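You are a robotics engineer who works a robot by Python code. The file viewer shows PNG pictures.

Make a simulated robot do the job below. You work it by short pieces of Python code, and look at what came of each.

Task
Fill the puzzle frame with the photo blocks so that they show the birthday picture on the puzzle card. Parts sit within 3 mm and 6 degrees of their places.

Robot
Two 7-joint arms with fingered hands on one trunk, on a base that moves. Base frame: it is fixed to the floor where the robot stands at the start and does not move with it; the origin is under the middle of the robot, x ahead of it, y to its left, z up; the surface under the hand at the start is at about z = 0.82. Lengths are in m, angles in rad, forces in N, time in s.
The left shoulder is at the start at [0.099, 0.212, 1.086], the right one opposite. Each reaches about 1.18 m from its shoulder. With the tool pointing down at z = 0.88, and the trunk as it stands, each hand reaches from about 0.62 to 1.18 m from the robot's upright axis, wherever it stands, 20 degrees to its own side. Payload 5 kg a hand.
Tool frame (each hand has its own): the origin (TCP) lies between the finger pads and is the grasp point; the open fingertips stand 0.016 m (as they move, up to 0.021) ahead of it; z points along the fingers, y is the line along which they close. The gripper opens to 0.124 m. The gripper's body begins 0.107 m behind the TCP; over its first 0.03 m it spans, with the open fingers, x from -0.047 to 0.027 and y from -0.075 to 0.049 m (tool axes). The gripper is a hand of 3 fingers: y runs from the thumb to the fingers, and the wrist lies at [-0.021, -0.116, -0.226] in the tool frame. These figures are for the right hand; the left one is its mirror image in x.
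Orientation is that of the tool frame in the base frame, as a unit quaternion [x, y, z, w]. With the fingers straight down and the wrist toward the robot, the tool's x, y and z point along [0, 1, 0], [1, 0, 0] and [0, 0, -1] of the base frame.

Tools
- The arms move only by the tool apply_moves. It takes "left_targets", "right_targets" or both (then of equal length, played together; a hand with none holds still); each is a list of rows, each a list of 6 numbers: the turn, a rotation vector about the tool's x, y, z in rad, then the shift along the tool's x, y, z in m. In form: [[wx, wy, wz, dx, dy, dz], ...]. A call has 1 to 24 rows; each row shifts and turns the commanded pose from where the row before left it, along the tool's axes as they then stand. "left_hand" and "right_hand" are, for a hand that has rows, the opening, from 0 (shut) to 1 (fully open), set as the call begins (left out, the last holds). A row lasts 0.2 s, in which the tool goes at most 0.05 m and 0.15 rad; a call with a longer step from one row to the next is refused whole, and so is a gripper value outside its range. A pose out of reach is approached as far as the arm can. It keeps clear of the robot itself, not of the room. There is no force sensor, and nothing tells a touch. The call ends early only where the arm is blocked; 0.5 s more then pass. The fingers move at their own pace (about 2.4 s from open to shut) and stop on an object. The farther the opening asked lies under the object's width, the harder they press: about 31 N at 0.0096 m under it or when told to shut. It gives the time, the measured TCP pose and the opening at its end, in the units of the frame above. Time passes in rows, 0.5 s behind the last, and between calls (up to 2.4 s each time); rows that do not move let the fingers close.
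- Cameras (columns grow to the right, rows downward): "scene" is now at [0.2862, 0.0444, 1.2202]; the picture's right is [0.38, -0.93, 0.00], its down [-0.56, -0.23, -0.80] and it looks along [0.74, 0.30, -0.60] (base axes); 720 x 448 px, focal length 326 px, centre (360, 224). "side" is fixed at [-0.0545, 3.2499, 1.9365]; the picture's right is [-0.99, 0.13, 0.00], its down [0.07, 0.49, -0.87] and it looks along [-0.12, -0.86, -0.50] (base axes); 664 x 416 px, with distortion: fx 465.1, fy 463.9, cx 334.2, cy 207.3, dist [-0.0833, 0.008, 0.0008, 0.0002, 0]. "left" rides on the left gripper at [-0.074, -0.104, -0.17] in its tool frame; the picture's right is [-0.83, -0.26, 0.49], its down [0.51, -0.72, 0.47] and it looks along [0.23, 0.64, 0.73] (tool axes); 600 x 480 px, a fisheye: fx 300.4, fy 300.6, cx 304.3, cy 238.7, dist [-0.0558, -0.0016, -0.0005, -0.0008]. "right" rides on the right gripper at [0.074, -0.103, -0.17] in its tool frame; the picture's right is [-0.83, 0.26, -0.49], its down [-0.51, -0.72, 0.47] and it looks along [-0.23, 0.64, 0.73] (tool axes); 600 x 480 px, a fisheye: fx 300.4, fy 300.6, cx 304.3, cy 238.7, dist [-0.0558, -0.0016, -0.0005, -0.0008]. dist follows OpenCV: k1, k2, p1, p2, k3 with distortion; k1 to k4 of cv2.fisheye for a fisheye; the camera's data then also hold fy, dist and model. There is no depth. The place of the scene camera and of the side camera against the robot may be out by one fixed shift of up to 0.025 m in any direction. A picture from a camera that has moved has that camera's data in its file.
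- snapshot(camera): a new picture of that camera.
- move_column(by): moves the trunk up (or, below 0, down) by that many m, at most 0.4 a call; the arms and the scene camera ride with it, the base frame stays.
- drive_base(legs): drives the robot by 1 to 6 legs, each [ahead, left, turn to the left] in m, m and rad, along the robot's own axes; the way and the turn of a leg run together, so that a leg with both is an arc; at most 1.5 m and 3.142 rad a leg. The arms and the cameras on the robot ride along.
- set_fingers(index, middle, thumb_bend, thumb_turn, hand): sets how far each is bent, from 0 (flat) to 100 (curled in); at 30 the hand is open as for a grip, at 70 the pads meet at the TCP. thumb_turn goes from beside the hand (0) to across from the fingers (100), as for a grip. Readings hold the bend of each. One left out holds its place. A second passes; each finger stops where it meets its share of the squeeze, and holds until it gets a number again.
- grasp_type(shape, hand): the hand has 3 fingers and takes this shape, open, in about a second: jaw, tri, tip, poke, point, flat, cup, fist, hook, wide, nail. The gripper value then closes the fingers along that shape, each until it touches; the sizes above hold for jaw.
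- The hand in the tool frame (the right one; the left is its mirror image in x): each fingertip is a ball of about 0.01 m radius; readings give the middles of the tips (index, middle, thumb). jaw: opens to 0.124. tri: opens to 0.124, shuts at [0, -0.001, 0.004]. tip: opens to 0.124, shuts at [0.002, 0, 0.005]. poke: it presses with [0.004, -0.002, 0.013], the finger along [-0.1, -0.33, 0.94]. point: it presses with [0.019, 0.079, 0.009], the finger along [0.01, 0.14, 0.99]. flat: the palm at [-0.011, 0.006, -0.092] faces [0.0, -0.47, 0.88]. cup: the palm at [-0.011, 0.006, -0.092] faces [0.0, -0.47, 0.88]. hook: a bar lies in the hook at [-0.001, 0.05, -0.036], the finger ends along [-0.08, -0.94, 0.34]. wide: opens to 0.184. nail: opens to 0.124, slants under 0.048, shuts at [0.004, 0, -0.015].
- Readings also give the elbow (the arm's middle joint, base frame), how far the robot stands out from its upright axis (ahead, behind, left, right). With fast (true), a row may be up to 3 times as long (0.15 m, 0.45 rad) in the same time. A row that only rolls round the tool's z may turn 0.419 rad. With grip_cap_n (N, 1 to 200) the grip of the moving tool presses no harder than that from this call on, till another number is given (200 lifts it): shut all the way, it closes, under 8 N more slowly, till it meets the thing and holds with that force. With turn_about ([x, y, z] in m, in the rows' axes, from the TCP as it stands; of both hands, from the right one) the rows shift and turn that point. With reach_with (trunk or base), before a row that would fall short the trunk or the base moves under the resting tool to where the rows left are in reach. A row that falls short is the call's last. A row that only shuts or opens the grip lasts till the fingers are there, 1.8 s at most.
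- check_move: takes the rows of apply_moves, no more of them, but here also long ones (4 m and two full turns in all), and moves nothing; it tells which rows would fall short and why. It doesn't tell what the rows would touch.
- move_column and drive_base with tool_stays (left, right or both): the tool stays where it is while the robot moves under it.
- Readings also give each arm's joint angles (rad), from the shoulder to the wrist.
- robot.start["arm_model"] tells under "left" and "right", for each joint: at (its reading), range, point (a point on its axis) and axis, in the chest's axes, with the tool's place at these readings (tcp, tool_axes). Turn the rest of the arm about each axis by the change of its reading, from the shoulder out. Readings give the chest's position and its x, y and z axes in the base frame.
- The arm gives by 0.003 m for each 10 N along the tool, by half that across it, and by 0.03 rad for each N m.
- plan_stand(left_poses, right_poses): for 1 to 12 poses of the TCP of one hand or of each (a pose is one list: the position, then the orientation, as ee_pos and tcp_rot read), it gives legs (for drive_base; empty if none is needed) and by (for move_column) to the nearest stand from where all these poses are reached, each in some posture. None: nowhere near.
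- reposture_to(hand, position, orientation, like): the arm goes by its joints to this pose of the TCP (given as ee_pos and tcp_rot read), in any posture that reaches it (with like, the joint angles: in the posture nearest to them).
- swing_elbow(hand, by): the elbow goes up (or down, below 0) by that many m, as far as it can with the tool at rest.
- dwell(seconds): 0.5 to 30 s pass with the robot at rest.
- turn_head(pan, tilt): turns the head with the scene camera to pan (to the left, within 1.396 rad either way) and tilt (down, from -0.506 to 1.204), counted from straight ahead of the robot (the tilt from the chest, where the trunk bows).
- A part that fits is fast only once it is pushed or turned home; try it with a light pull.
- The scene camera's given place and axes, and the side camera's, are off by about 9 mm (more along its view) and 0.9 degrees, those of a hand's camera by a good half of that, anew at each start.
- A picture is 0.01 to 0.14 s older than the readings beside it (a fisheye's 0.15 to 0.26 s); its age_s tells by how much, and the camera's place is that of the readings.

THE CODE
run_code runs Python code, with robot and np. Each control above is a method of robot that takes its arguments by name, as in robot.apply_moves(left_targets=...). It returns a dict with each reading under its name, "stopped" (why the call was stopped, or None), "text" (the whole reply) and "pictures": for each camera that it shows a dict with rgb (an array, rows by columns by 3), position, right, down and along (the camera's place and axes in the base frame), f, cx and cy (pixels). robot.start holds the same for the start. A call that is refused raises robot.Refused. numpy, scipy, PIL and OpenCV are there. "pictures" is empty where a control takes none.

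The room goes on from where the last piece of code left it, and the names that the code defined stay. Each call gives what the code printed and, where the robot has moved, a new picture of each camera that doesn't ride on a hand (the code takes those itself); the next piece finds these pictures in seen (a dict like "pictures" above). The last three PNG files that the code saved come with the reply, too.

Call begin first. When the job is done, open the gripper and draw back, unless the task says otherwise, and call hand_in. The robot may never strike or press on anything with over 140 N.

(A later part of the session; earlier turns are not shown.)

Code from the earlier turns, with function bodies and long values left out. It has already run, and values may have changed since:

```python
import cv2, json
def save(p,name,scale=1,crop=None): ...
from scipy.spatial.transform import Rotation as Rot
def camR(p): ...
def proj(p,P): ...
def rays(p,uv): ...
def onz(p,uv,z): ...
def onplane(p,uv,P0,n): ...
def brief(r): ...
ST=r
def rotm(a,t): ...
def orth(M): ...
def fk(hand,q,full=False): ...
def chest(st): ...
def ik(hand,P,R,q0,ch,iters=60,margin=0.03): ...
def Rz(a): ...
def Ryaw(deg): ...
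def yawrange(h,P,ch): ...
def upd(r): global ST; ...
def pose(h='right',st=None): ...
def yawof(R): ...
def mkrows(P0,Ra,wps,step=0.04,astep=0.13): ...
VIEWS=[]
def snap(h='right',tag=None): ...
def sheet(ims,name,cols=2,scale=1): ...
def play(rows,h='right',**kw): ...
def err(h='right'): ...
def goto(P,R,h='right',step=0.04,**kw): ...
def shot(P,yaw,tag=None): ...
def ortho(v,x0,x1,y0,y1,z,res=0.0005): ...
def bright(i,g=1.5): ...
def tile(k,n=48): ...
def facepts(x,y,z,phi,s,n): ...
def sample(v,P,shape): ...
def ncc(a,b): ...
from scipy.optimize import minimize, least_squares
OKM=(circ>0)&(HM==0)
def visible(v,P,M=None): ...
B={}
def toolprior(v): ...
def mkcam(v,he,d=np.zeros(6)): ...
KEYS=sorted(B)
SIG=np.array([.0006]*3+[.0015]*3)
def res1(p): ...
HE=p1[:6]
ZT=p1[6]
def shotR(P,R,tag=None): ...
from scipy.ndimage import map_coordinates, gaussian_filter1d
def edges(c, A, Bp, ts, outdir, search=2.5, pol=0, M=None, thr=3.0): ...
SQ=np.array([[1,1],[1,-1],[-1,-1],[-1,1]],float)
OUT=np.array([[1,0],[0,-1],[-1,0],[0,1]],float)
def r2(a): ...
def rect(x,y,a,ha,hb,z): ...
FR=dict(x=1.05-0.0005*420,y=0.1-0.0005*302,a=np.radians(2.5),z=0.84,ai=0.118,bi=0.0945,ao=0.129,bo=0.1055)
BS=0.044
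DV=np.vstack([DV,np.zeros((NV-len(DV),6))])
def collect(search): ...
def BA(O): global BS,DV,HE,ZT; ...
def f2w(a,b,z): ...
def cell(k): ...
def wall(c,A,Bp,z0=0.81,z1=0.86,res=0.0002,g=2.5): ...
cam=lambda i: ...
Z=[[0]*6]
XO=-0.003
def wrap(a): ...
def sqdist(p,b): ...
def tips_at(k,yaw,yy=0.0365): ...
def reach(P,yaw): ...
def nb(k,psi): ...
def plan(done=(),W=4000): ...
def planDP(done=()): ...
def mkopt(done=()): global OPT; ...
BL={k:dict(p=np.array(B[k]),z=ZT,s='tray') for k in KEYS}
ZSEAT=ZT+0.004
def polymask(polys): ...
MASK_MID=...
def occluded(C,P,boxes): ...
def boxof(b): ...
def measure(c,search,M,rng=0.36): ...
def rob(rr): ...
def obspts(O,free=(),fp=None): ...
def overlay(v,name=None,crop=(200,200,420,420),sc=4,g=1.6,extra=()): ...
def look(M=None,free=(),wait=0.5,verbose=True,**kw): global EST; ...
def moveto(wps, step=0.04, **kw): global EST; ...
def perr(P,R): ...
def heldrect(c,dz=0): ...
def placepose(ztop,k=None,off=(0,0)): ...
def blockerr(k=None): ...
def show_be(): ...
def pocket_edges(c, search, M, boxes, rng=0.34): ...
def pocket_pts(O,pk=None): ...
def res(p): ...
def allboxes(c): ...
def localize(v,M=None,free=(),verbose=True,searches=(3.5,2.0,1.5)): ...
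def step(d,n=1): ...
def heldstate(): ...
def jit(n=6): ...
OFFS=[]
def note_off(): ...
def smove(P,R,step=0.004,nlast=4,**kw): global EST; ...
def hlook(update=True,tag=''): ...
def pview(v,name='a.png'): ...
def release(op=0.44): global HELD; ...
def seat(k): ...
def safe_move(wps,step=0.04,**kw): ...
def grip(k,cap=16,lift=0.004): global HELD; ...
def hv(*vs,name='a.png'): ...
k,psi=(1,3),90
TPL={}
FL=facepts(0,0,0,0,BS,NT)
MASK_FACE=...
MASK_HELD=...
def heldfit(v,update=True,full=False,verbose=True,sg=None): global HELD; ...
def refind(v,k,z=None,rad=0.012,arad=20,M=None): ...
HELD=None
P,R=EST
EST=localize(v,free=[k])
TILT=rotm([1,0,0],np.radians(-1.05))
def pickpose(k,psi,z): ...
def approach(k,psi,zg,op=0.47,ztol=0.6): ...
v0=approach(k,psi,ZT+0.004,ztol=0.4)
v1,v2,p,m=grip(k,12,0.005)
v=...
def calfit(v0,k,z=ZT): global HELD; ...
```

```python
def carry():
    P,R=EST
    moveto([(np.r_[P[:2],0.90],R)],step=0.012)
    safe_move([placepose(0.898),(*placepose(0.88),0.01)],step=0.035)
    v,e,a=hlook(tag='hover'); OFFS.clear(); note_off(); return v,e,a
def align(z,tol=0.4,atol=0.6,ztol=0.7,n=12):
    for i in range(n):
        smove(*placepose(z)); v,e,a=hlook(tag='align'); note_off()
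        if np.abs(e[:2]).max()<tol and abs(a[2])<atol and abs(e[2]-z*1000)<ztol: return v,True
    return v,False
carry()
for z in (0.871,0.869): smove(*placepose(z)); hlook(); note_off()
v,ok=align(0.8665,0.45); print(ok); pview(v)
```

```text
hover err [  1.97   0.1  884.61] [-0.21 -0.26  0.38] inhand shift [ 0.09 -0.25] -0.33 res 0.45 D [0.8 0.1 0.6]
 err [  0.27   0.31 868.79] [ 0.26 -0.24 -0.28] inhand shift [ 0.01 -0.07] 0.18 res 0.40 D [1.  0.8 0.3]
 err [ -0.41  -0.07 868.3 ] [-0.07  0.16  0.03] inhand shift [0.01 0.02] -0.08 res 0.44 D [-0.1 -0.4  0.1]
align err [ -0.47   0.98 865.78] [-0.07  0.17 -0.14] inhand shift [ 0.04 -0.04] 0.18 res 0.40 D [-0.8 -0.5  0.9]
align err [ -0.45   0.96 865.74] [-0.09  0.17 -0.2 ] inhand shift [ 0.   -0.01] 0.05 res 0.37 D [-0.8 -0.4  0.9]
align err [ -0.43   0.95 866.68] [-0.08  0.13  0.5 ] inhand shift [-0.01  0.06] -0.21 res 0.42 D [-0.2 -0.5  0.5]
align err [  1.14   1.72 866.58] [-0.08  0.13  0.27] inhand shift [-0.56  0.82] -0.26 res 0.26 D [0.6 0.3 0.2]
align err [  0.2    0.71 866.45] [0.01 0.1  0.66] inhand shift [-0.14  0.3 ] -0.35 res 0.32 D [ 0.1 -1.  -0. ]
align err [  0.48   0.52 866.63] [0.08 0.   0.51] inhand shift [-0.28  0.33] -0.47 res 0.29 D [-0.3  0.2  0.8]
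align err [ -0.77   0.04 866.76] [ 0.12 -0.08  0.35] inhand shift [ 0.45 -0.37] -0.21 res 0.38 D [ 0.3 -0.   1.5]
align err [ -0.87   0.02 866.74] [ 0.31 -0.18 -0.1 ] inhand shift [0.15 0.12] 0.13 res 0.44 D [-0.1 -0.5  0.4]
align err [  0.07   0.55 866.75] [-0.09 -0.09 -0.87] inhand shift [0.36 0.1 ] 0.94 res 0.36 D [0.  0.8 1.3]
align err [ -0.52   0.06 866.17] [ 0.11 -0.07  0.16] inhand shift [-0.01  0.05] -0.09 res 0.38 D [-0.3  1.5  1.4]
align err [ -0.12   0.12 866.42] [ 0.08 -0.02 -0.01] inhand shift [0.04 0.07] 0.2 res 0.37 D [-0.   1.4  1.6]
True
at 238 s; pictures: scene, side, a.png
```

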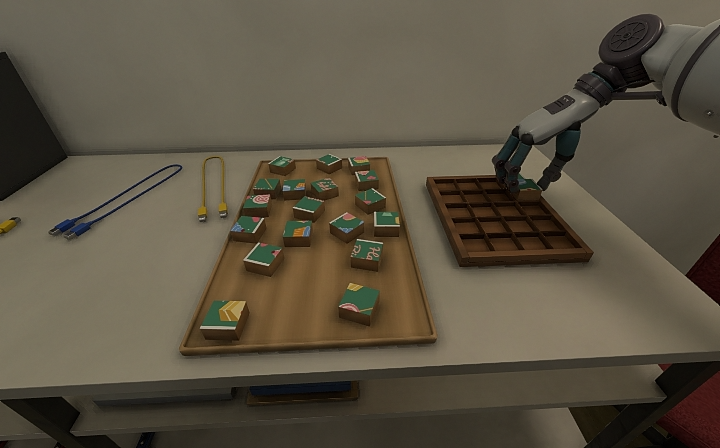

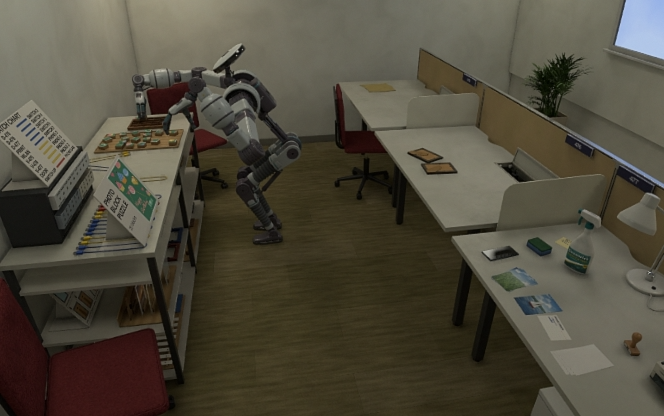

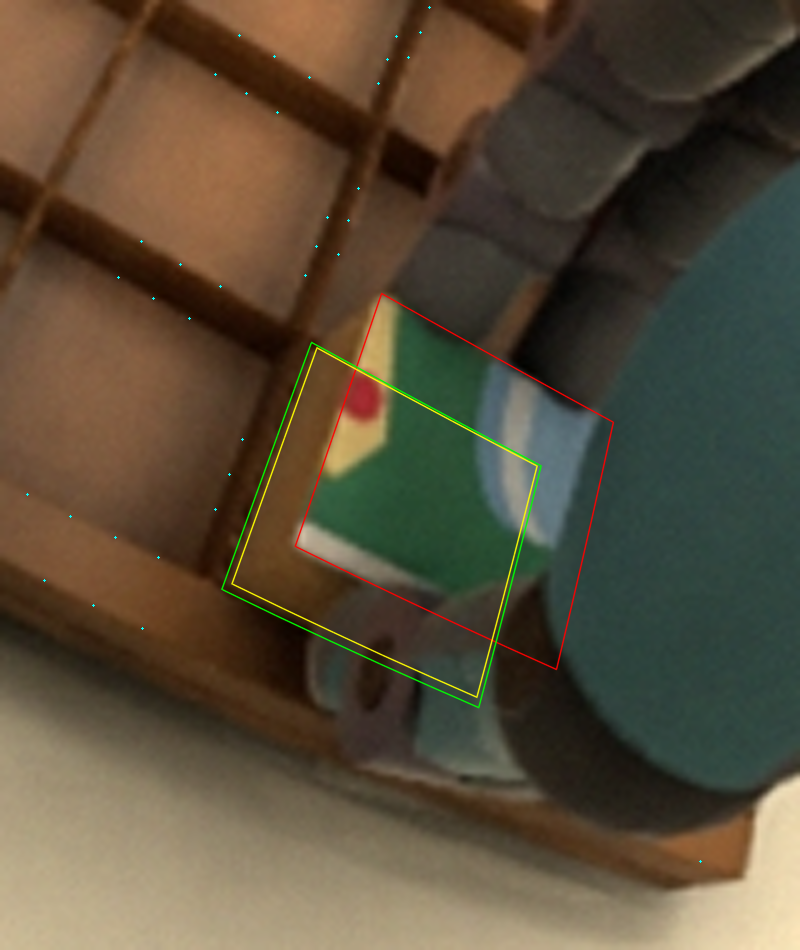

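```python
heldfit(v,False,True)
def release(op=0.44,first=None):
    global HELD
    k=HELD['k']; r=play(Z,right_hand=op); r=play(Z)
    BL[k].update(s='placed',p=np.r_[cell(k),FR['a']],z=ZSEAT); HELD=None
    P,R=EST; moveto([(P+[0,0,0.012],R,0.006),(np.r_[P[:2],0.89],R,0.012)])
    v=look(free=[k],verbose=False); print('seat',k,seat(k)); a,b=calfit2(v,k); return v
def calfit2(v,k):
    global MASK_FACE,MASK_HELD
    m1,m2=MASK_FACE,MASK_HELD; MASK_FACE=MASK_HELD=MASK_MID
    try: out=calfit(v,k,BL[k]['z'])
    finally: MASK_FACE,MASK_HELD=m1,m2
    return out
def sview(v,k,name='a.png'): return overlay(v,name,(200,230,360,420),5,2.0,extra=[(rect(*BL[k]['p'],BS/2,BS/2,ZSEAT),(255,0,0))])
v=release(0.42); sview(v,k)
```

```text
held n 16 med 0.24 photo 1.5 shift [ 0.45 -0.59 -1.12] [-0.07 -0.3   0.05]
seat (1, 3) [-0.64  0.22  0.52]
  held n 35 med 0.27 photo 1.5 shift [-0.22  0.09 -0.  ] [-0.   -0.    0.44]
  held n 35 med 0.15 photo 1.5 shift [ 0.15 -0.47 -1.2 ] [ 0.73 -0.76  0.55]
at 241 s; pictures: scene, side, a.png
```

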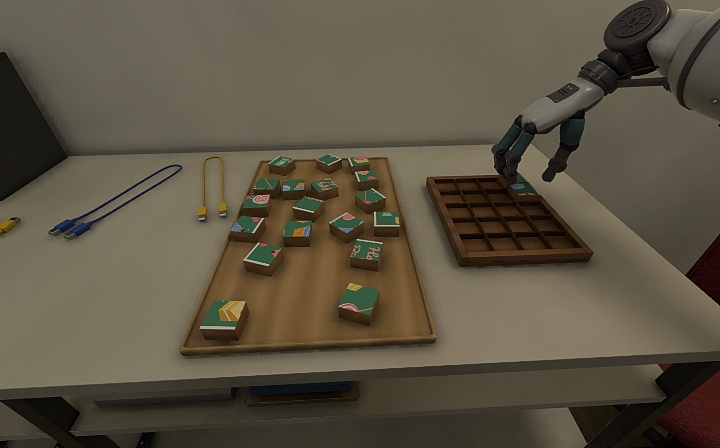

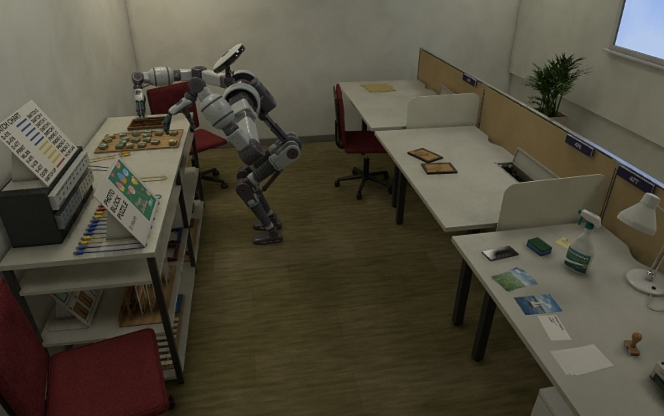

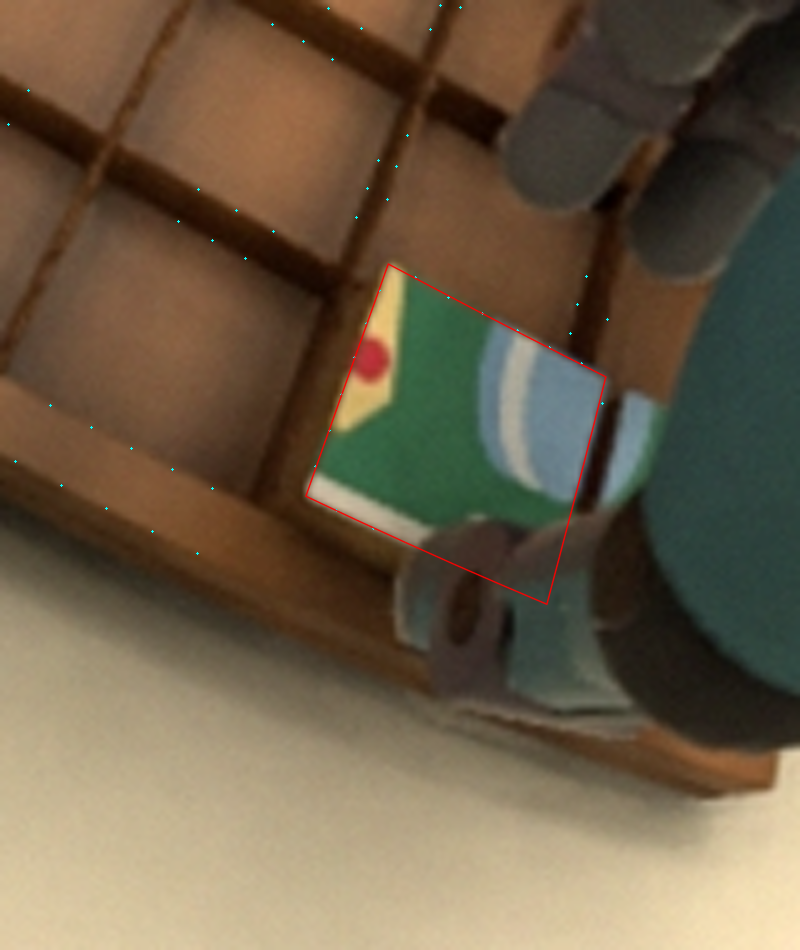

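```python
def insert(zend=0.858):
    for z in (0.871,0.869): smove(*placepose(z)); v,e,a=hlook(); note_off()
    for attempt in range(3):
        v,ok=align(0.868,0.6,0.8,1.0,5)
        ref,_=heldfit(v,False,True,False)
        smove(*placepose(0.862),step=0.0015); v,e,a=hlook(False,'in'); p,m=heldfit(v,False,True,False); d=p-ref
        print('  change in hand',(d[:3]*1000).round(2),np.degrees(d[3:]).round(1))
        if e[2]<863.8 and abs(d[2])<0.0008 and np.abs(d[3:5]).max()<0.03: break
        raise RuntimeError('did not enter')
    note_off(); smove(*placepose(zend),step=0.002); v,e,a=hlook(False,'deep'); p,m=heldfit(v,False,True,False); d=p-ref
    if not(e[2]<zend*1000+2.5 and abs(d[2])<0.001 and np.abs(d[3:5]).max()<0.04): print(d); raise RuntimeError('jam')
    return v
def checkgrip(k,v0,v2):
    _,b=calfit(v0,k); p,m=heldfit(v2,False,True,False); d=p-b
    if abs(d[2])>0.001 or np.abs(d[3:5]).max()>0.035 or ST['right_grip_width']<0.033: print(d); hv(v2); raise RuntimeError('bad grip')
import io,contextlib
def quiet(f,*a,**kw):
    with contextlib.redirect_stdout(io.StringIO()): return f(*a,**kw)
def easy(k,psi):
    print('=====',k,psi)
    v0=approach(k,psi,ZT+0.0012,ztol=0.9)
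    v1,v2,p,m=grip(k,16,0.005); checkgrip(k,v0,v2)
    carry(); insert(); v=release(); return sview(v,k,None)
DONE=lambda:[k for k in KEYS if BL[k]['s']=='placed']
mkopt(DONE()); SEQ=planDP(DONE()); print(SEQ)
k,psi=SEQ[0][:2]
save(easy(k,psi),'a.png')
```

```text
cost 54.20238254683834
[((2, 1), -90, -86, 0), ((0, 1), 90, -9, 0), ((0, 2), 0, 46, 0), ((2, 3), 90, -2, 0), ((2, 2), 0, 71, 0), ((3, 1), -90, 29, 0), ((3, 0), 0, -103, 0), ((4, 0), -90, 47, 0), ((4, 2), 90, -25, 0), ((4, 3), 0, -91, 0), ((3, 3), 90, -79, 0), ((4, 1), 0, -23, 1), ((1, 1), 90, 0, 0), ((1, 0), 0, 12, 0), ((0, 0), -90, -18, 1), ((2, 0), 90, -55, 1), ((3, 2), 0, -4, 2), ((1, 2), 90, -83, 2)]
===== (2, 1) -90
at grip (2, 1) (array([ 0.11, -0.85, -0.46]), array([-0.13,  0.05, -0.21]))
  held n 14 med 0.58 photo 1.8 shift [-0.76 -1.35 -0.  ] [-0.   -0.    0.46]
  width 0.0371 [[0.0076, 0.0262, 0.0052], [-0.016, 0.0272, 0.005], [-0.0004, -0.0321, 0.0035]] t [-3.89 -2.28  0.75]
  held n 15 med 0.40 photo 1.7 shift [ 0.84 -1.05 -1.95] [ 0.04 -0.37 -0.12]
  width 0.0371 [[0.0076, 0.0262, 0.0052], [-0.016, 0.0272, 0.005], [-0.0004, -0.0321, 0.0035]]
  held n 15 med 0.49 photo 1.7 shift [-0.26  0.32 -0.  ] [-0.   -0.    0.93]
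  held n 15 med 0.30 photo 1.7 shift [ 0.38 -0.53 -1.6 ] [ 0.57 -0.28  0.84]
hover err [  3.85   1.   881.67] [-0.   -0.1   0.37] inhand shift [ 0.21 -0.09] 0.24 res 0.63 D [-0.3  0.4  0.7]
 err [ -0.67  -2.1  870.47] [-0.01 -0.09  1.21] inhand shift [-0.02  0.78] -1.32 res 0.55 D [-0.6  1.   0.8]
 err [  0.84  -0.78 869.4 ] [-0.03 -0.17 -0.83] inhand shift [ 0.44 -0.26] 1.04 res 0.55 D [-0.8  0.3 -0. ]
align err [ -0.26   0.11 868.01] [-0.02  0.04 -0.17] inhand shift [ 0.01 -0.  ] 0.07 res 0.35 D [-0.2 -0.1  0.6]
in err [ -0.07   0.46 862.38] [-0.11  0.12 -0.21] inhand shift [0.01 0.24] 0.09 res 0.30 D [-0.3  1.7 -0.2]
  change in hand [ 0.03  0.23 -0.04] [ 0.1 -0.1  0.1]
deep err [ -0.21   0.66 856.77] [-0.05  0.11 -0.16] inhand shift [0.06 0.53] 0.1 res 0.45 D [0.  0.3 0.5]
seat (2, 1) [0.38 0.1  0.62]
  held n 33 med 0.31 photo 2.0 shift [-0.36  0.05 -0.  ] [-0.   -0.    0.66]
  held n 33 med 0.29 photo 2.0 shift [ 0.15 -0.67 -1.44] [0.41 0.29 0.62]
at 271 s; pictures: scene, side, a.png
```

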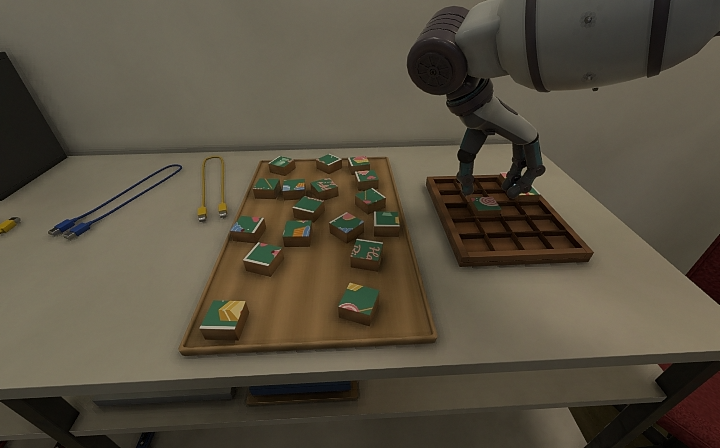

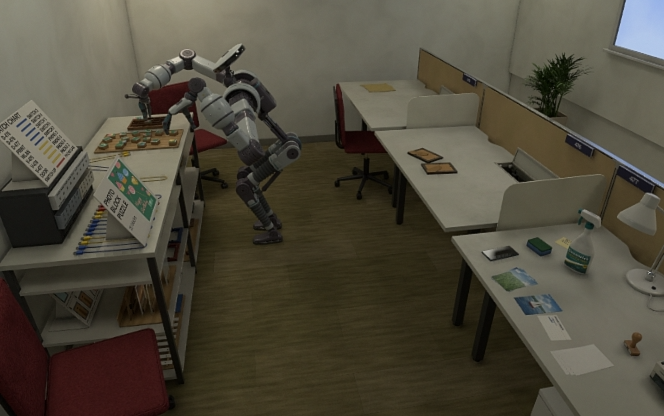

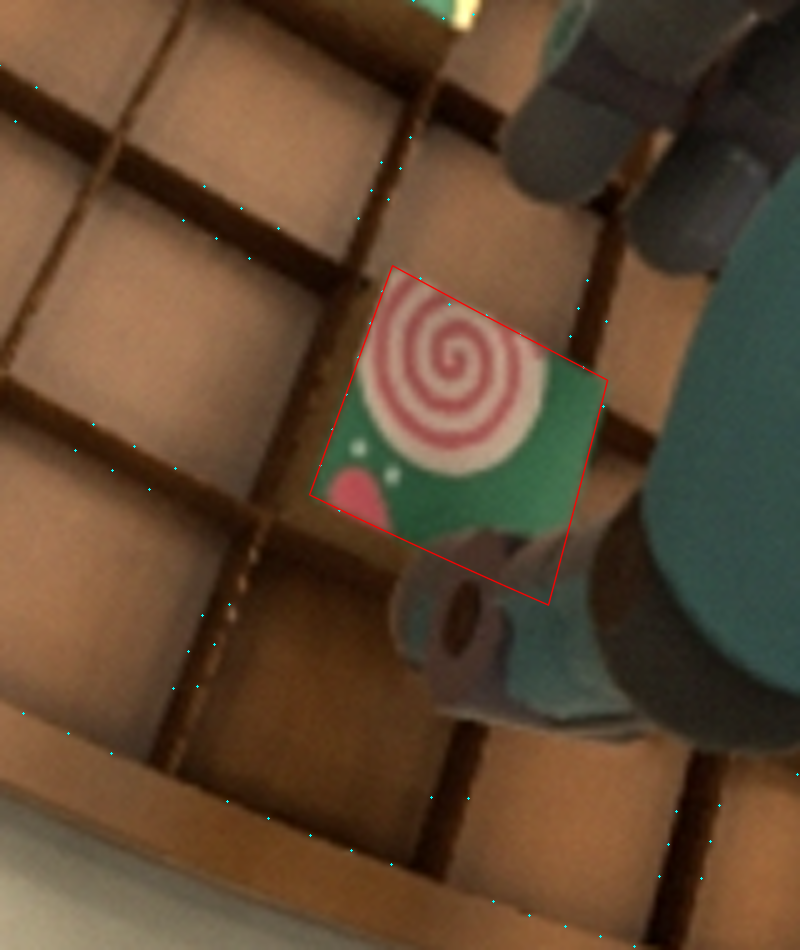

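```python
ims=[]
for k,psi in [((0,1),90),((0,2),0),((2,3),90)]:
    ims.append(easy(k,psi))
sheet(ims,'a.png',3,0.6)
```

```text
===== (0, 1) 90
at grip (0, 1) (array([-0.95,  1.37, -0.26]), array([ 0.14, -0.2 ,  0.22]))
  held n 14 med 0.21 photo 1.6 shift [-0.8  -3.76 -0.  ] [-0.  -0.  -3.5]
  width 0.0374 [[0.0097, 0.0258, 0.0047], [-0.0156, 0.0277, 0.0058], [0.0003, -0.0339, 0.0044]] t [-5.15 -2.66  1.14]
  held n 14 med 0.19 photo 1.3 shift [ 0.57 -0.9  -1.66] [-0.35 -0.43 -0.  ]
  width 0.0374 [[0.0097, 0.0258, 0.0047], [-0.0156, 0.0277, 0.0058], [0.0003, -0.0339, 0.0044]]
  held n 15 med 0.16 photo 1.7 shift [-0.04  0.23 -0.  ] [-0.   -0.   -0.66]
  held n 15 med 0.13 photo 1.6 shift [ 0.5  -0.67 -1.4 ] [ 0.57  0.21 -0.38]
  loc n 190 97 med 0.12 D [-1.   0.8  0.1 -0.5 -0.1  5. ] {(2, 1): 0.46}
hover err [ -0.69   3.1  882.29] [-0.21  0.32 -1.52] inhand shift [-0.07 -0.38] 1.74 res 0.38 D [-1.   0.8  0.1]
  loc n 191 95 med 0.12 D [-1.   1.2  0.8  0.7  1.3  4. ] {(2, 1): 0.61}
 err [ -0.23  -2.11 872.9 ] [-0.21  0.08 -1.05] inhand shift [ 0.23 -0.16] 0.91 res 0.57 D [-1.   1.2  0.8]
  loc n 188 97 med 0.12 D [-0.2  2.2  0.7  0.5  0.8  4.1] {(2, 1): 0.61}
 err [  0.94  -1.12 870.27] [-0.2   0.13  0.05] inhand shift [-0.03  0.01] -0.1 res 0.65 D [-0.2  2.2  0.7]
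align err [  1.06  -0.12 868.83] [-0.2   0.13 -0.  ] inhand shift [ 0.03 -0.01] 0.06 res 0.49 D [0.2 1.  0.2]
  loc n 186 96 med 0.13 D [-0.8  1.8 -0.   0.4 -0.2  2.7] {(2, 1): 0.6}
align err [  0.27   0.24 867.76] [ 0.28 -0.37 -0.09] inhand shift [0.04 0.01] 0.08 res 0.62 D [-0.8  1.8 -0. ]
  loc n 184 96 med 0.13 D [ 0.4  2.   0.1  0.3 -0.1  3.9] {(2, 1): 0.56}
in err [ -0.79  -0.18 862.86] [ 0.16 -0.17 -0.12] inhand shift [1.8  1.16] -2.63 res 0.33 D [0.4 2.  0.1]
  change in hand [ 1.82  1.09 -1.19] [-2.  -3.3 -3. ]
Traceback (most recent call last):
  File "code40", line 4, in <module>
    ims.append(easy(k,psi))
               ~~~~^^^^^^^
  File "code39", line 24, in easy
    carry(); insert(); v=release(); return sview(v,k,None)
             ~~~~~~^^
  File "code39", line 10, in insert
    raise RuntimeError('did not enter')
RuntimeError: did not enter
at 294 s; pictures: scene, side
```

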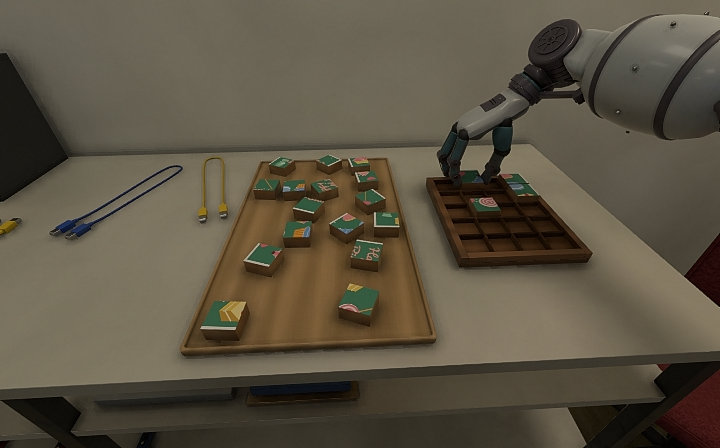

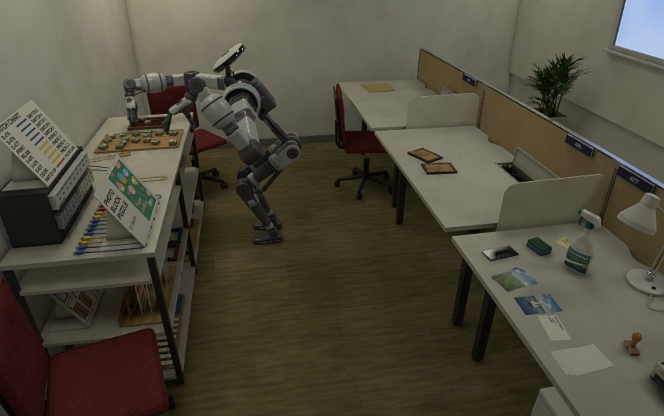

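```python
vb=VIEWS[-1]; im1=pview(vb,None)
P,R=EST; moveto([(P+[0,0,0.007],R)],step=0.003); v,e,a=hlook(False); heldfit(v,False,True)
sheet([im1,pview(v,None)],'a.png'); overlay(v,'b.png',(0,0,600,480),2)
for j in set(v['O'][:,0]): pass
print(ST['right_fingertips'])
```

```text
loc n 188 97 med 0.12 D [-0.3  1.4  0.5  0.3  0.7  3.9] {(2, 1): 0.58}
 err [ -0.72   0.27 868.13] [ 0.28  0.   -0.08] inhand shift [0.43 1.42] -3.44 res 0.24 D [-0.3  1.4  0.5]
  held n 15 med 0.09 photo 1.4 shift [ 1.    0.3  -2.75] [-0.72 -3.99 -2.97]
[[0.0098, 0.0258, 0.0051], [-0.0159, 0.0277, 0.0051], [0.0001, -0.0317, 0.0033]]
at 295 s; pictures: scene, side, a.png, b.png
```

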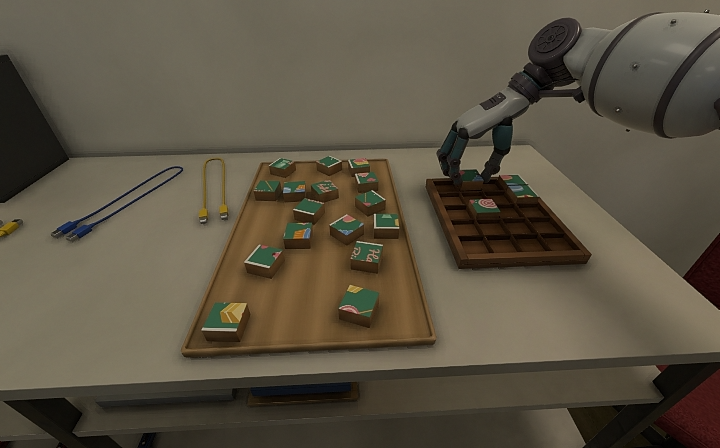

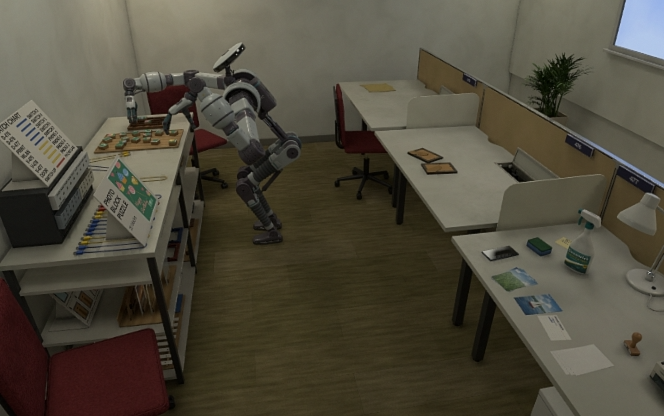

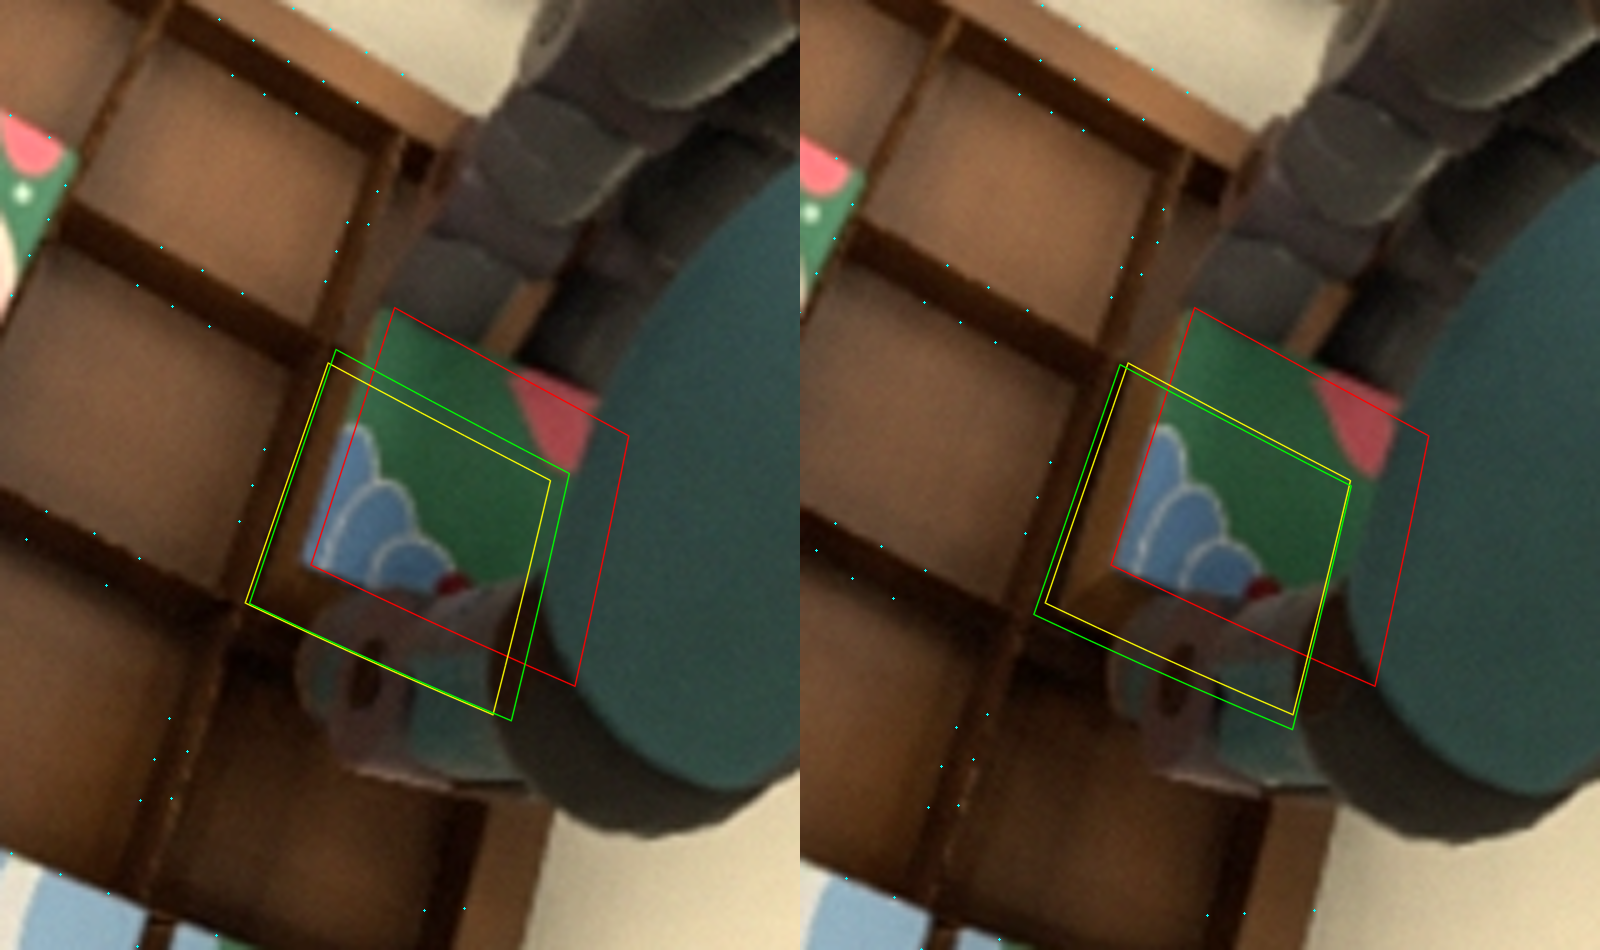

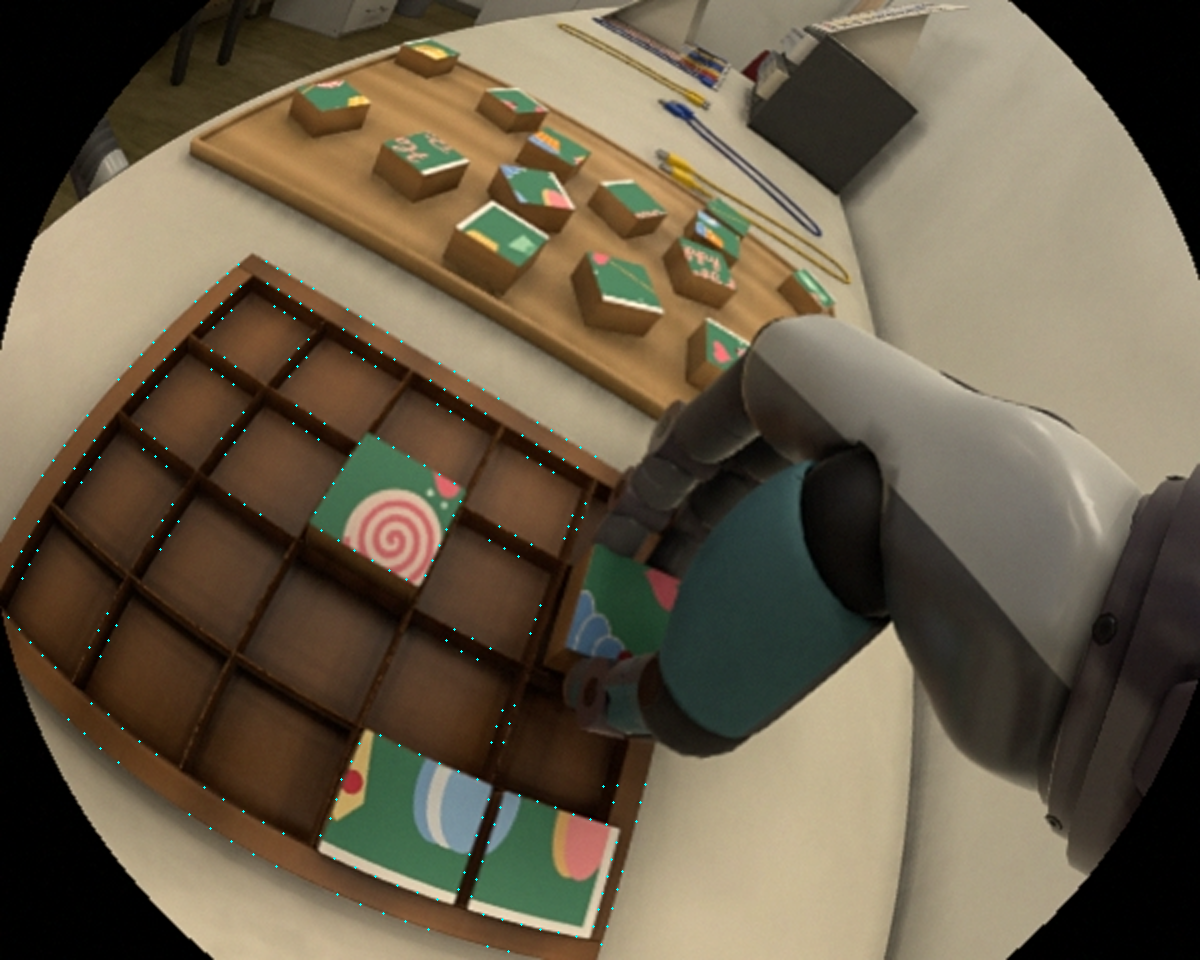

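```python
Osv=collect(2.0) if False else None
def collect_survey():
    O=[]
    for i in range(30):
        if i==11: continue
        c=cam(i)
        for j,k_ in enumerate(KEYS):
            x,y,a=B[k_]; d=np.array([x,y,ZT])-c['position']
            if np.linalg.norm(d)>0.42 or -d[2]/np.linalg.norm(d)<0.6: continue
            C=rect(x,y,a,BS/2,BS/2,ZT)
            for e in range(4):
                for t,uv,n,g in edges(c,C[e],C[(e+1)%4],[.2,.4,.6,.8],np.r_[r2(a)@OUT[e],0],1.8): O.append((i,j,e,t,*uv,*n))
    return np.array(O)
O=collect_survey(); oi,oj,oe=O[:,0].astype(int),O[:,1].astype(int),O[:,2].astype(int); t=O[:,3]
loc=SQ[oe]*(1-t[:,None])+SQ[(oe+1)%4]*t[:,None]; idx={i:np.where(oi==i)[0] for i in sorted(set(oi))}; vs=list(idx)
def resI(p):
    he=p[:6]; bl=p[16:76].reshape(20,3); D=p[76:].reshape(-1,6); tab=bl[oj]; l=loc*p[7]/2; cs,sn=np.cos(tab[:,2]),np.sin(tab[:,2])
    P=np.c_[tab[:,0]+cs*l[:,0]-sn*l[:,1],tab[:,1]+sn*l[:,0]+cs*l[:,1],np.full(len(O),p[6])]; r=np.zeros(len(O))
    for n,i in enumerate(vs):
        m=idx[i]; c=mkcam(VIEWS[i],he,D[n]); c['f']=c['f']*(1+p[8]); c['fy']=c['fy']*(1+p[9]); c['cx']+=p[10]*300; c['cy']+=p[11]*300; c['dist']=c['dist']+[p[12],p[13],0,0]
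        r[m]=((proj(c,P[m])-O[m,4:6])*O[m,6:8]).sum(1)-p[14]*100
    resI.r=r
    return np.r_[rob(r/0.4),(D/SIG).ravel(),he[:3]/0.005,he[3:]/0.01,p[8:16]/0.02]
p0=np.r_[HE,ZT,BS,np.zeros(8),np.array([B[k_] for k_ in KEYS]).ravel(),DV[vs].ravel()]
print((resI(p0)**2).sum())
o=least_squares(resI,p0,x_scale=0.001,max_nfev=12); print(2*o.cost); resI(o.x); sd=np.sqrt(np.diag(np.linalg.inv(o.jac.T@o.jac)))
print(o.x[:15].round(4)); print(sd[:15].round(4))
# edge residual by whether the side face is seen
side=np.array([ (cam(i)['position'][:2]-B[KEYS[j]][:2])@(r2(B[KEYS[j]][2])@OUT[e])-BS/2 for i,j,e in zip(oi,oj,oe)])
for lo,hi in((-1,-.15),(-.15,-.05),(-.05,0),(0,.05),(.05,.15),(.15,1)):
    m=(side>lo)&(side<=hi); print(lo,hi,m.sum(),np.median(resI.r[m]).round(3))
```

```text
821.9146172914795
699.5901102259982
[ 0.0031  0.0007 -0.0032  0.0056 -0.0033  0.0058  0.8517  0.0432 -0.0009  0.0003  0.0024  0.002  -0.0007  0.0007 -0.002 ]
[0.0003 0.0003 0.0006 0.0008 0.001  0.0009 0.0006 0.0001 0.001  0.0009 0.0011 0.0009 0.001  0.0007 0.0004]
-1 -0.15 697 -0.008
-0.15 -0.05 744 -0.001
-0.05 0 554 -0.018
0 0.05 495 -0.006
0.05 0.15 697 0.012
0.15 1 460 -0.027
at 295 s; pictures: none, as the robot has not moved
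```

```python
def photofit(c,k_,P0,Rb,M,sig,bl=0.5,tb=0.3,marg=0.0025):
    img=cv2.GaussianBlur(c['rgb'].astype(np.float32),(0,0),bl); Tm=cv2.GaussianBlur(TPL[k_],(0,0),tb)
    pts=lambda p,l:P0+p[:3]+l@(Rot.from_rotvec(p[3:]).as_matrix()@Rb).T
    m=visible(c,pts(np.zeros(6),FL),M)&(np.abs(FL[:,:2]).max(1)<BS/2-marg); F=FL[m]; u,w=F[:,0]/BS,F[:,1]/BS; Tb=Tm.reshape(-1,3)[m]
    Qs=[np.linalg.qr(np.c_[Tb[:,j],Tb[:,j]*u,Tb[:,j]*w,np.ones(len(u)),u,w,u*u,u*w,w*w])[0] for j in range(3)]
    def res(p):
        uv=proj(c,pts(p,F)); ph=[]
        for j in range(3):
            I=map_coordinates(img[...,j],[uv[:,1],uv[:,0]],order=1,output=np.float64); ph.append(I-Qs[j]@(Qs[j].T@I))
        res.ph=np.concatenate(ph); return np.r_[0.25*rob(res.ph/4),p/sig]
    p=least_squares(res,np.zeros(6),x_scale=[.001]*3+[.02]*3,max_nfev=20).x; res(p); return p,res.ph.std()
rowsout=[]
for i,vv in enumerate(VIEWS):
    if i==11 or (i>=30 and ('c' not in vv or i%2)): continue
    c=cam(i) if i<30 else vv['c']
    for k_ in KEYS:
        if BL[k_]['s']!='tray': continue
        x,y,a=B[k_]; P0=np.array([x,y,ZT]); d=np.linalg.norm(P0-c['position'])
        if d>0.33 or not visible(c,facepts(x,y,ZT,a,0.05,5),OKM if i<30 else MASK_MID).all(): continue
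        p,s=photofit(c,k_,P0,Rz(a),OKM if i<30 else MASK_MID,np.array([.003,.003,.003,1e-4,1e-4,.05]))
        rowsout.append((i,KEYS.index(k_),d,np.linalg.norm(proj(c,P0)[0]-[304,239]),*(p[:3]*1000),s))
A=np.array(rowsout)
for lo,hi in((0,.2),(.2,.23),(.23,.26),(.26,.29),(.29,.33)):
    m=(A[:,2]>lo)&(A[:,2]<=hi); print('dist',lo,hi,m.sum(),np.median(A[m,6]).round(2),A[m,6].std().round(2))
for lo,hi in((0,100),(100,150),(150,200),(200,250),(250,330)):
    m=(A[:,3]>lo)&(A[:,3]<=hi); print('rad',lo,hi,m.sum(),np.median(A[m,6]).round(2),A[m,6].std().round(2))
```

```text
numpy/_core/fromnumeric.py:3860: RuntimeWarning: Mean of empty slice.
  return _methods._mean(a, axis=axis, dtype=dtype,
numpy/_core/_methods.py:144: RuntimeWarning: invalid value encountered in scalar divide
  ret = ret.dtype.type(ret / rcount)
numpy/_core/_methods.py:222: RuntimeWarning: Degrees of freedom <= 0 for slice
  ret = _var(a, axis=axis, dtype=dtype, out=out, ddof=ddof,
numpy/_core/_methods.py:180: RuntimeWarning: invalid value encountered in divide
  arrmean = um.true_divide(arrmean, div, out=arrmean,
numpy/_core/_methods.py:214: RuntimeWarning: invalid value encountered in scalar divide
  ret = ret.dtype.type(ret / rcount)
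dist 0 0.2 0 nan nan
dist 0.2 0.23 14 0.67 0.2
dist 0.23 0.26 19 0.3 0.68
dist 0.26 0.29 43 -0.27 0.85
dist 0.29 0.33 73 -1.65 1.53
rad 0 100 37 -0.29 1.89
rad 100 150 23 -0.62 0.93
rad 150 200 42 -0.58 1.53
rad 200 250 26 -0.39 0.97
rad 250 330 21 0.21 1.21
at 295 s; pictures: none, as the robot has not moved
```

```python
ETS=np.linspace(.07,.93,14); LQ=np.c_[SQ*BS/2,np.zeros(4)]
def held_edges(c,ptsf,search,M):
    C=ptsf(LQ); O=[]
    for e in range(4):
        od=(C[e]+C[(e+1)%4])/2-C.mean(0); od/=np.linalg.norm(od)
        for t,uv,n,g in edges(c,C[e],C[(e+1)%4],ETS,od,search,0,M): O.append((*(LQ[e]*(1-t)+LQ[(e+1)%4]*t),*uv,*n,e*14+np.argmin(np.abs(ETS-t))))
    return np.array(O).reshape(-1,8)
MASK_V0=polymask([[[336,284],[345,255],[420,200],[600,225],[600,480],[280,480],[275,340],[290,331],[310,331],[325,324]],[[296,255],[305,240],[345,255],[340,288],[325,286],[320,277],[305,273]]])
NEAR={}
def mknear(k_,v0,p=None):
    c=v0['c']; p=BL[k_]['p'] if p is None else p; P0=np.r_[p[:2],ZT]; Rb=Rz(p[2]); f=lambda l:P0+l@Rb.T
    O=held_edges(c,f,1.5,MASK_V0); r=((proj(c,f(O[:,:3]))-O[:,3:5])*O[:,5:7]).sum(1)
    uv=proj(c,f(FL)); T_={}
    for bl in (1.8,0.8,0.6):
        ib=cv2.GaussianBlur(c['rgb'].astype(np.float32),(0,0),bl); T_[bl]=np.stack([map_coordinates(ib[...,j],[uv[:,1],uv[:,0]],order=3) for j in range(3)],1)/100
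    NEAR[k_]=dict(T=T_,m=visible(c,f(FL),MASK_V0),eb={int(i):x for i,x in zip(O[:,7],r)})
    return {e:round(float(np.median(r[O[:,7]//14==e])),2) for e in range(4) if (O[:,7]//14==e).any()}
heldfit_old=heldfit
def heldfit(v,update=True,full=True,verbose=True,sg=None):
    global HELD
    c=dict(v['c']) if 'c' in v else mkcam(v,HE); P,R=c['tool']; t0,Rh0=HELD['t'].copy(),HELD['R'].copy(); p=np.zeros(6); N=NEAR[HELD['k']]
    sig=np.array([.003,.003,.002,.05,.05,.06]) if full else np.array([.003,.003,1e-5,1e-4,1e-4,.06])
    if sg is not None: sig=np.array(sg)
    def pts(p,l): return P+(l@(Rot.from_rotvec(p[3:]).as_matrix()@Rh0).T+t0+p[:3])@R.T
    img=c['rgb'].astype(np.float32)
    for search,bl in ((3.5,1.8),(1.8,0.8),(1.5,0.6)):
        O=held_edges(c,lambda l:pts(p,l),search,MASK_HELD); eb=np.array([N['eb'].get(int(i),np.nan) for i in O[:,7]]); O=O[~np.isnan(eb)]; eb=eb[~np.isnan(eb)]
        m=N['m']&visible(c,pts(p,FL),MASK_FACE)&(np.abs(FL[:,:2]).max(1)<BS/2-0.0012-bl*0.0008); F=FL[m]; u,w=F[:,0]/BS,F[:,1]/BS
        Tb=N['T'][bl][m]; ib=cv2.GaussianBlur(img,(0,0),bl)[230:380,250:380]; sp=[spline_filter(ib[...,j].astype(float)) for j in range(3)]
        Qs=[np.linalg.qr(np.c_[Tb[:,j],Tb[:,j]*u,Tb[:,j]*w,np.ones(len(u)),u,w,u*u,u*w,w*w])[0] for j in range(3)]
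        def res(p):
            res.r=((proj(c,pts(p,O[:,:3]))-O[:,3:5])*O[:,5:7]).sum(1)-eb if len(O) else np.zeros(1)
            uv=proj(c,pts(p,F)); ph=[]
            for j in range(3):
                I=map_coordinates(sp[j],[uv[:,1]-230,uv[:,0]-250],order=3,prefilter=False); ph.append(I-Qs[j]@(Qs[j].T@I))
            res.ph=np.concatenate(ph)
            return np.r_[rob(res.r/(0.5 if search<3 else 1)),0.35*rob(res.ph/3),p/sig]
        p=least_squares(res,p,x_scale=[.001]*3+[.02]*3,max_nfev=15).x; res(p)
    if update: HELD['t']=t0+p[:3]; HELD['R']=Rot.from_rotvec(p[3:]).as_matrix()@Rh0
    if verbose: print('  held n',len(O),'med %.2f'%np.median(np.abs(res.r)),'photo %.1f'%res.ph.std(),'shift',(p[:3]*1000).round(2),np.degrees(p[3:]).round(2))
    v['ph']=res.ph.std()
    return p,np.median(np.abs(res.r))
from scipy.ndimage import spline_filter
i0=max(i for i,x in enumerate(VIEWS) if x['stm']['right_grip_width']>0.05); v0=VIEWS[i0]; k=HELD['k']
print(i0,len(VIEWS),BL[k]['p']-B[k],mknear(k,v0))
keep=dict(HELD); P,R=v0['c']['tool']; HELD=dict(k=k,t=R.T@(np.r_[BL[k]['p'][:2],ZT]-P),R=R.T@Rz(BL[k]['p'][2]))
def hstate():
    a=np.degrees(Rot.from_matrix(HELD['R']@(Rref).T).as_rotvec()); return np.r_[HELD['t']*1000,a].round(2)
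Rref=HELD['R'].copy(); print(hstate()); HELD['t']+=[0,-0.003,0]
for x in VIEWS[i0+1:]:
    heldfit(x,verbose=False); p,m=heldfit(x,verbose=False); EST=x['c']['tool']; e,a=blockerr(); print(hstate(),'%.2f %.1f'%(m,x['ph']),e.round(2),a.round(2))
```

```text
124 134 [ 0.00008669  0.00007172 -0.00147796] {1: 0.09, 2: -0.1}
[-4.21  1.12  0.95  0.    0.    0.  ]
[-4.94 -3.39  0.28 -0.12 -0.76 -2.62] 0.09 1.2 [-131.36  431.88  852.3 ] [ -0.63  -0.69 -99.46]
[-4.9  -3.4   0.26 -0.25 -0.57 -2.69] 0.12 1.2 [-131.31  430.85  856.32] [ -0.39  -0.66 -99.39]
[-5.29 -3.06  1.15  0.74 -1.82 -1.61] 0.41 1.2 [ -0.62   3.07 882.28] [-1.   -1.48 -1.69]
[-5.31 -2.78  1.92  0.32 -2.09 -0.58] 0.48 1.2 [  0.1   -1.69 872.12] [-0.56 -2.   -1.36]
[-5.41 -2.57  2.17  0.08 -2.16 -0.78] 0.50 1.3 [  1.34  -0.49 869.24] [-0.29 -2.03 -0.15]
[-5.66 -2.23  2.79 -0.28 -2.2  -0.82] 0.43 1.2 [  1.74   0.86 867.19] [ 0.07 -2.07 -0.12]
[-4.97 -2.59  1.74 -0.84 -1.28 -1.71] 0.46 1.1 [  0.3    0.86 867.17] [ 1.11 -1.66  0.79]
[-3.7  -2.07  0.38 -1.2  -8.03 -2.08] 0.09 1.3 [ -2.02   0.94 863.64] [ 1.32 -8.23  0.97]
[-4.37 -2.81 -0.98 -0.36 -5.2  -2.88] 0.13 1.3 [ -1.29   0.61 870.26] [ 0.62 -5.25  1.88]
at 295 s; pictures: none, as the robot has not moved
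```

```python
def lin(rgb,g): 
    x=np.asarray(rgb,np.float32)/100.; return (x**g*100/g).astype(np.float32)
def tryfit(x,g,wE,sig,k_,v0,p0t,p0R):
    c0=v0['c']; pb=BL[k_]['p']; P0=np.r_[pb[:2],ZT]; f0=lambda l:P0+l@Rz(pb[2]).T
    c0=dict(c0); c0['f32']=lin(c0['rgb'],g); c=dict(x['c']); c['f32']=lin(c['rgb'],g); P,R=c['tool']
    O0=held_edges(c0,f0,1.5,MASK_V0); eb0=dict(zip(O0[:,7].astype(int),((proj(c0,f0(O0[:,:3]))-O0[:,3:5])*O0[:,5:7]).sum(1)))
    pts=lambda p,l:P+(l@(Rot.from_rotvec(p[3:]).as_matrix()@p0R).T+p0t+p[:3])@R.T
    uv=proj(c0,f0(FL)); p=np.zeros(6)
    for bl in (1.5,0.6):
        ib=cv2.GaussianBlur(c0['f32'],(0,0),bl); T_=np.stack([map_coordinates(ib[...,j],[uv[:,1],uv[:,0]],order=3) for j in range(3)],1)
        m=visible(c0,f0(FL),MASK_V0)&visible(c,pts(p,FL),MASK_FACE)&(np.abs(FL[:,:2]).max(1)<BS/2-0.0012-bl*0.0008); F=FL[m]; u,w=F[:,0]/BS,F[:,1]/BS; Tb=T_[m]
        ib=cv2.GaussianBlur(c['f32'],(0,0),bl)[230:380,250:380]; sp=[spline_filter(ib[...,j].astype(float)) for j in range(3)]
        Qs=[np.linalg.qr(np.c_[Tb[:,j],Tb[:,j]*u,Tb[:,j]*w,np.ones(len(u)),u,w,u*u,u*w,w*w])[0] for j in range(3)]
        O=held_edges(c,lambda l:pts(p,l),2.5 if bl>1 else 1.5,MASK_HELD); eb=np.array([eb0.get(int(i),np.nan) for i in O[:,7]]); O=O[~np.isnan(eb)]; eb=eb[~np.isnan(eb)]
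        def res(p):
            res.r=((proj(c,pts(p,O[:,:3]))-O[:,3:5])*O[:,5:7]).sum(1)-eb
            uv_=proj(c,pts(p,F)); ph=[]
            for j in range(3):
                I=map_coordinates(sp[j],[uv_[:,1]-230,uv_[:,0]-250],order=3,prefilter=False); ph.append(I-Qs[j]@(Qs[j].T@I))
            res.ph=np.concatenate(ph); return np.r_[wE*rob(res.r/0.5),0.35*rob(res.ph/(res.s)),p/sig]
        res.s=3; res(p); res.s=max(0.5,2.5*res.ph.std()) if bl<1 else 3
        p=least_squares(res,p,x_scale=[.001]*3+[.02]*3,max_nfev=15).x; res(p)
    return np.r_[(p0t+p[:3])*1000,np.degrees(p[3:])].round(2),np.median(res.r).round(2),res.ph.std().round(2)
for g in (1.0,2.2):
  for wE,sig in ((0.01,np.array([.003,.003,.002,.05,.05,.06])),(0.01,np.array([.003,.003,1e-5,1e-4,1e-4,.06]))):
    print(g,sig)
    for x in VIEWS[i0+1:][1::1]: print(*tryfit(x,g,wE,sig,k,v0,np.array([-.005,-.003,.00095]),Rref))
```

```text
1.0 [0.003 0.003 0.002 0.05  0.05  0.06 ]
[-4.95 -3.34  0.37 -0.22 -0.64 -2.66] 0.03 1.21
[-4.76 -3.04  0.66 -0.53 -0.36 -3.24] -0.26 1.1
[-4.58 -3.01  0.96 -1.   -0.17 -2.28] -0.4 1.08
[-4.52 -3.02  0.87 -1.15 -0.06 -2.44] -0.29 1.13
[-4.59 -2.97  1.   -1.15 -0.14 -2.39] -0.35 1.11
[-4.53 -2.91  1.01 -1.36 -0.07 -2.45] -0.37 1.1
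[-3.55 -2.25  0.15 -1.51 -6.89 -2.29] -0.06 1.35
[-4.64 -2.28 -0.15 -1.59 -4.19 -3.5 ] -0.16 1.25
1.0 [0.003   0.003   0.00001 0.0001  0.0001  0.06   ]
[-5.16 -3.11  0.95 -0.   -0.   -2.51] -0.07 1.33
[-4.91 -2.98  0.95 -0.   -0.   -2.94] -0.37 1.14
[-4.61 -3.13  0.95 -0.   -0.   -1.89] -0.46 1.13
[-4.6  -3.11  0.95 -0.   -0.   -1.94] -0.37 1.21
[-4.6  -3.13  0.95 -0.   -0.   -1.91] -0.42 1.18
[-4.57 -3.11  0.95 -0.   -0.   -1.86] -0.43 1.18
[-3.07 -2.3   0.95 -0.   -0.   -3.23] -0.08 2.44
[-4.62 -2.09  0.95 -0.   -0.   -3.72] -0.33 2.08
2.2 [0.003 0.003 0.002 0.05  0.05  0.06 ]
[-5.01 -3.35  0.43  0.04 -0.75 -2.48] -0.01 0.95
[-4.72 -3.15  0.5  -0.65 -0.48 -3.14] -0.04 0.4
[-4.54 -3.16  0.77 -1.28 -0.23 -2.18] -0.44 0.34
[-4.47 -3.12  0.71 -1.31 -0.12 -2.41] -0.36 0.46
[-4.54 -3.09  0.83 -1.32 -0.15 -2.33] -0.35 0.41
[-4.48 -3.05  0.81 -1.44 -0.15 -2.39] -0.36 0.38
[-3.54 -2.35  0.04 -1.8  -6.74 -2.19] -0.14 0.51
[-4.6  -2.33 -0.21 -1.92 -4.07 -3.53] -0.23 0.51
2.2 [0.003   0.003   0.00001 0.0001  0.0001  0.06   ]
[-5.17 -3.12  0.95 -0.   -0.   -2.48] -0.12 1.02
[-4.95 -3.03  0.95 -0.   -0.   -2.75] -0.3 0.43
[-4.63 -3.19  0.95 -0.   -0.   -1.72] -0.54 0.38
[-4.61 -3.14  0.95 -0.   -0.   -1.88] -0.43 0.51
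[-4.61 -3.16  0.95 -0.   -0.   -1.84] -0.24 0.45
[-4.58 -3.14  0.95 -0.   -0.   -1.79] -0.47 0.43
[-3.14 -2.62  0.95  0.   -0.   -2.46] -0.37 1.06
[-4.61 -2.22  0.95 -0.   -0.   -3.5 ] -0.42 0.85
at 295 s; pictures: none, as the robot has not moved
```

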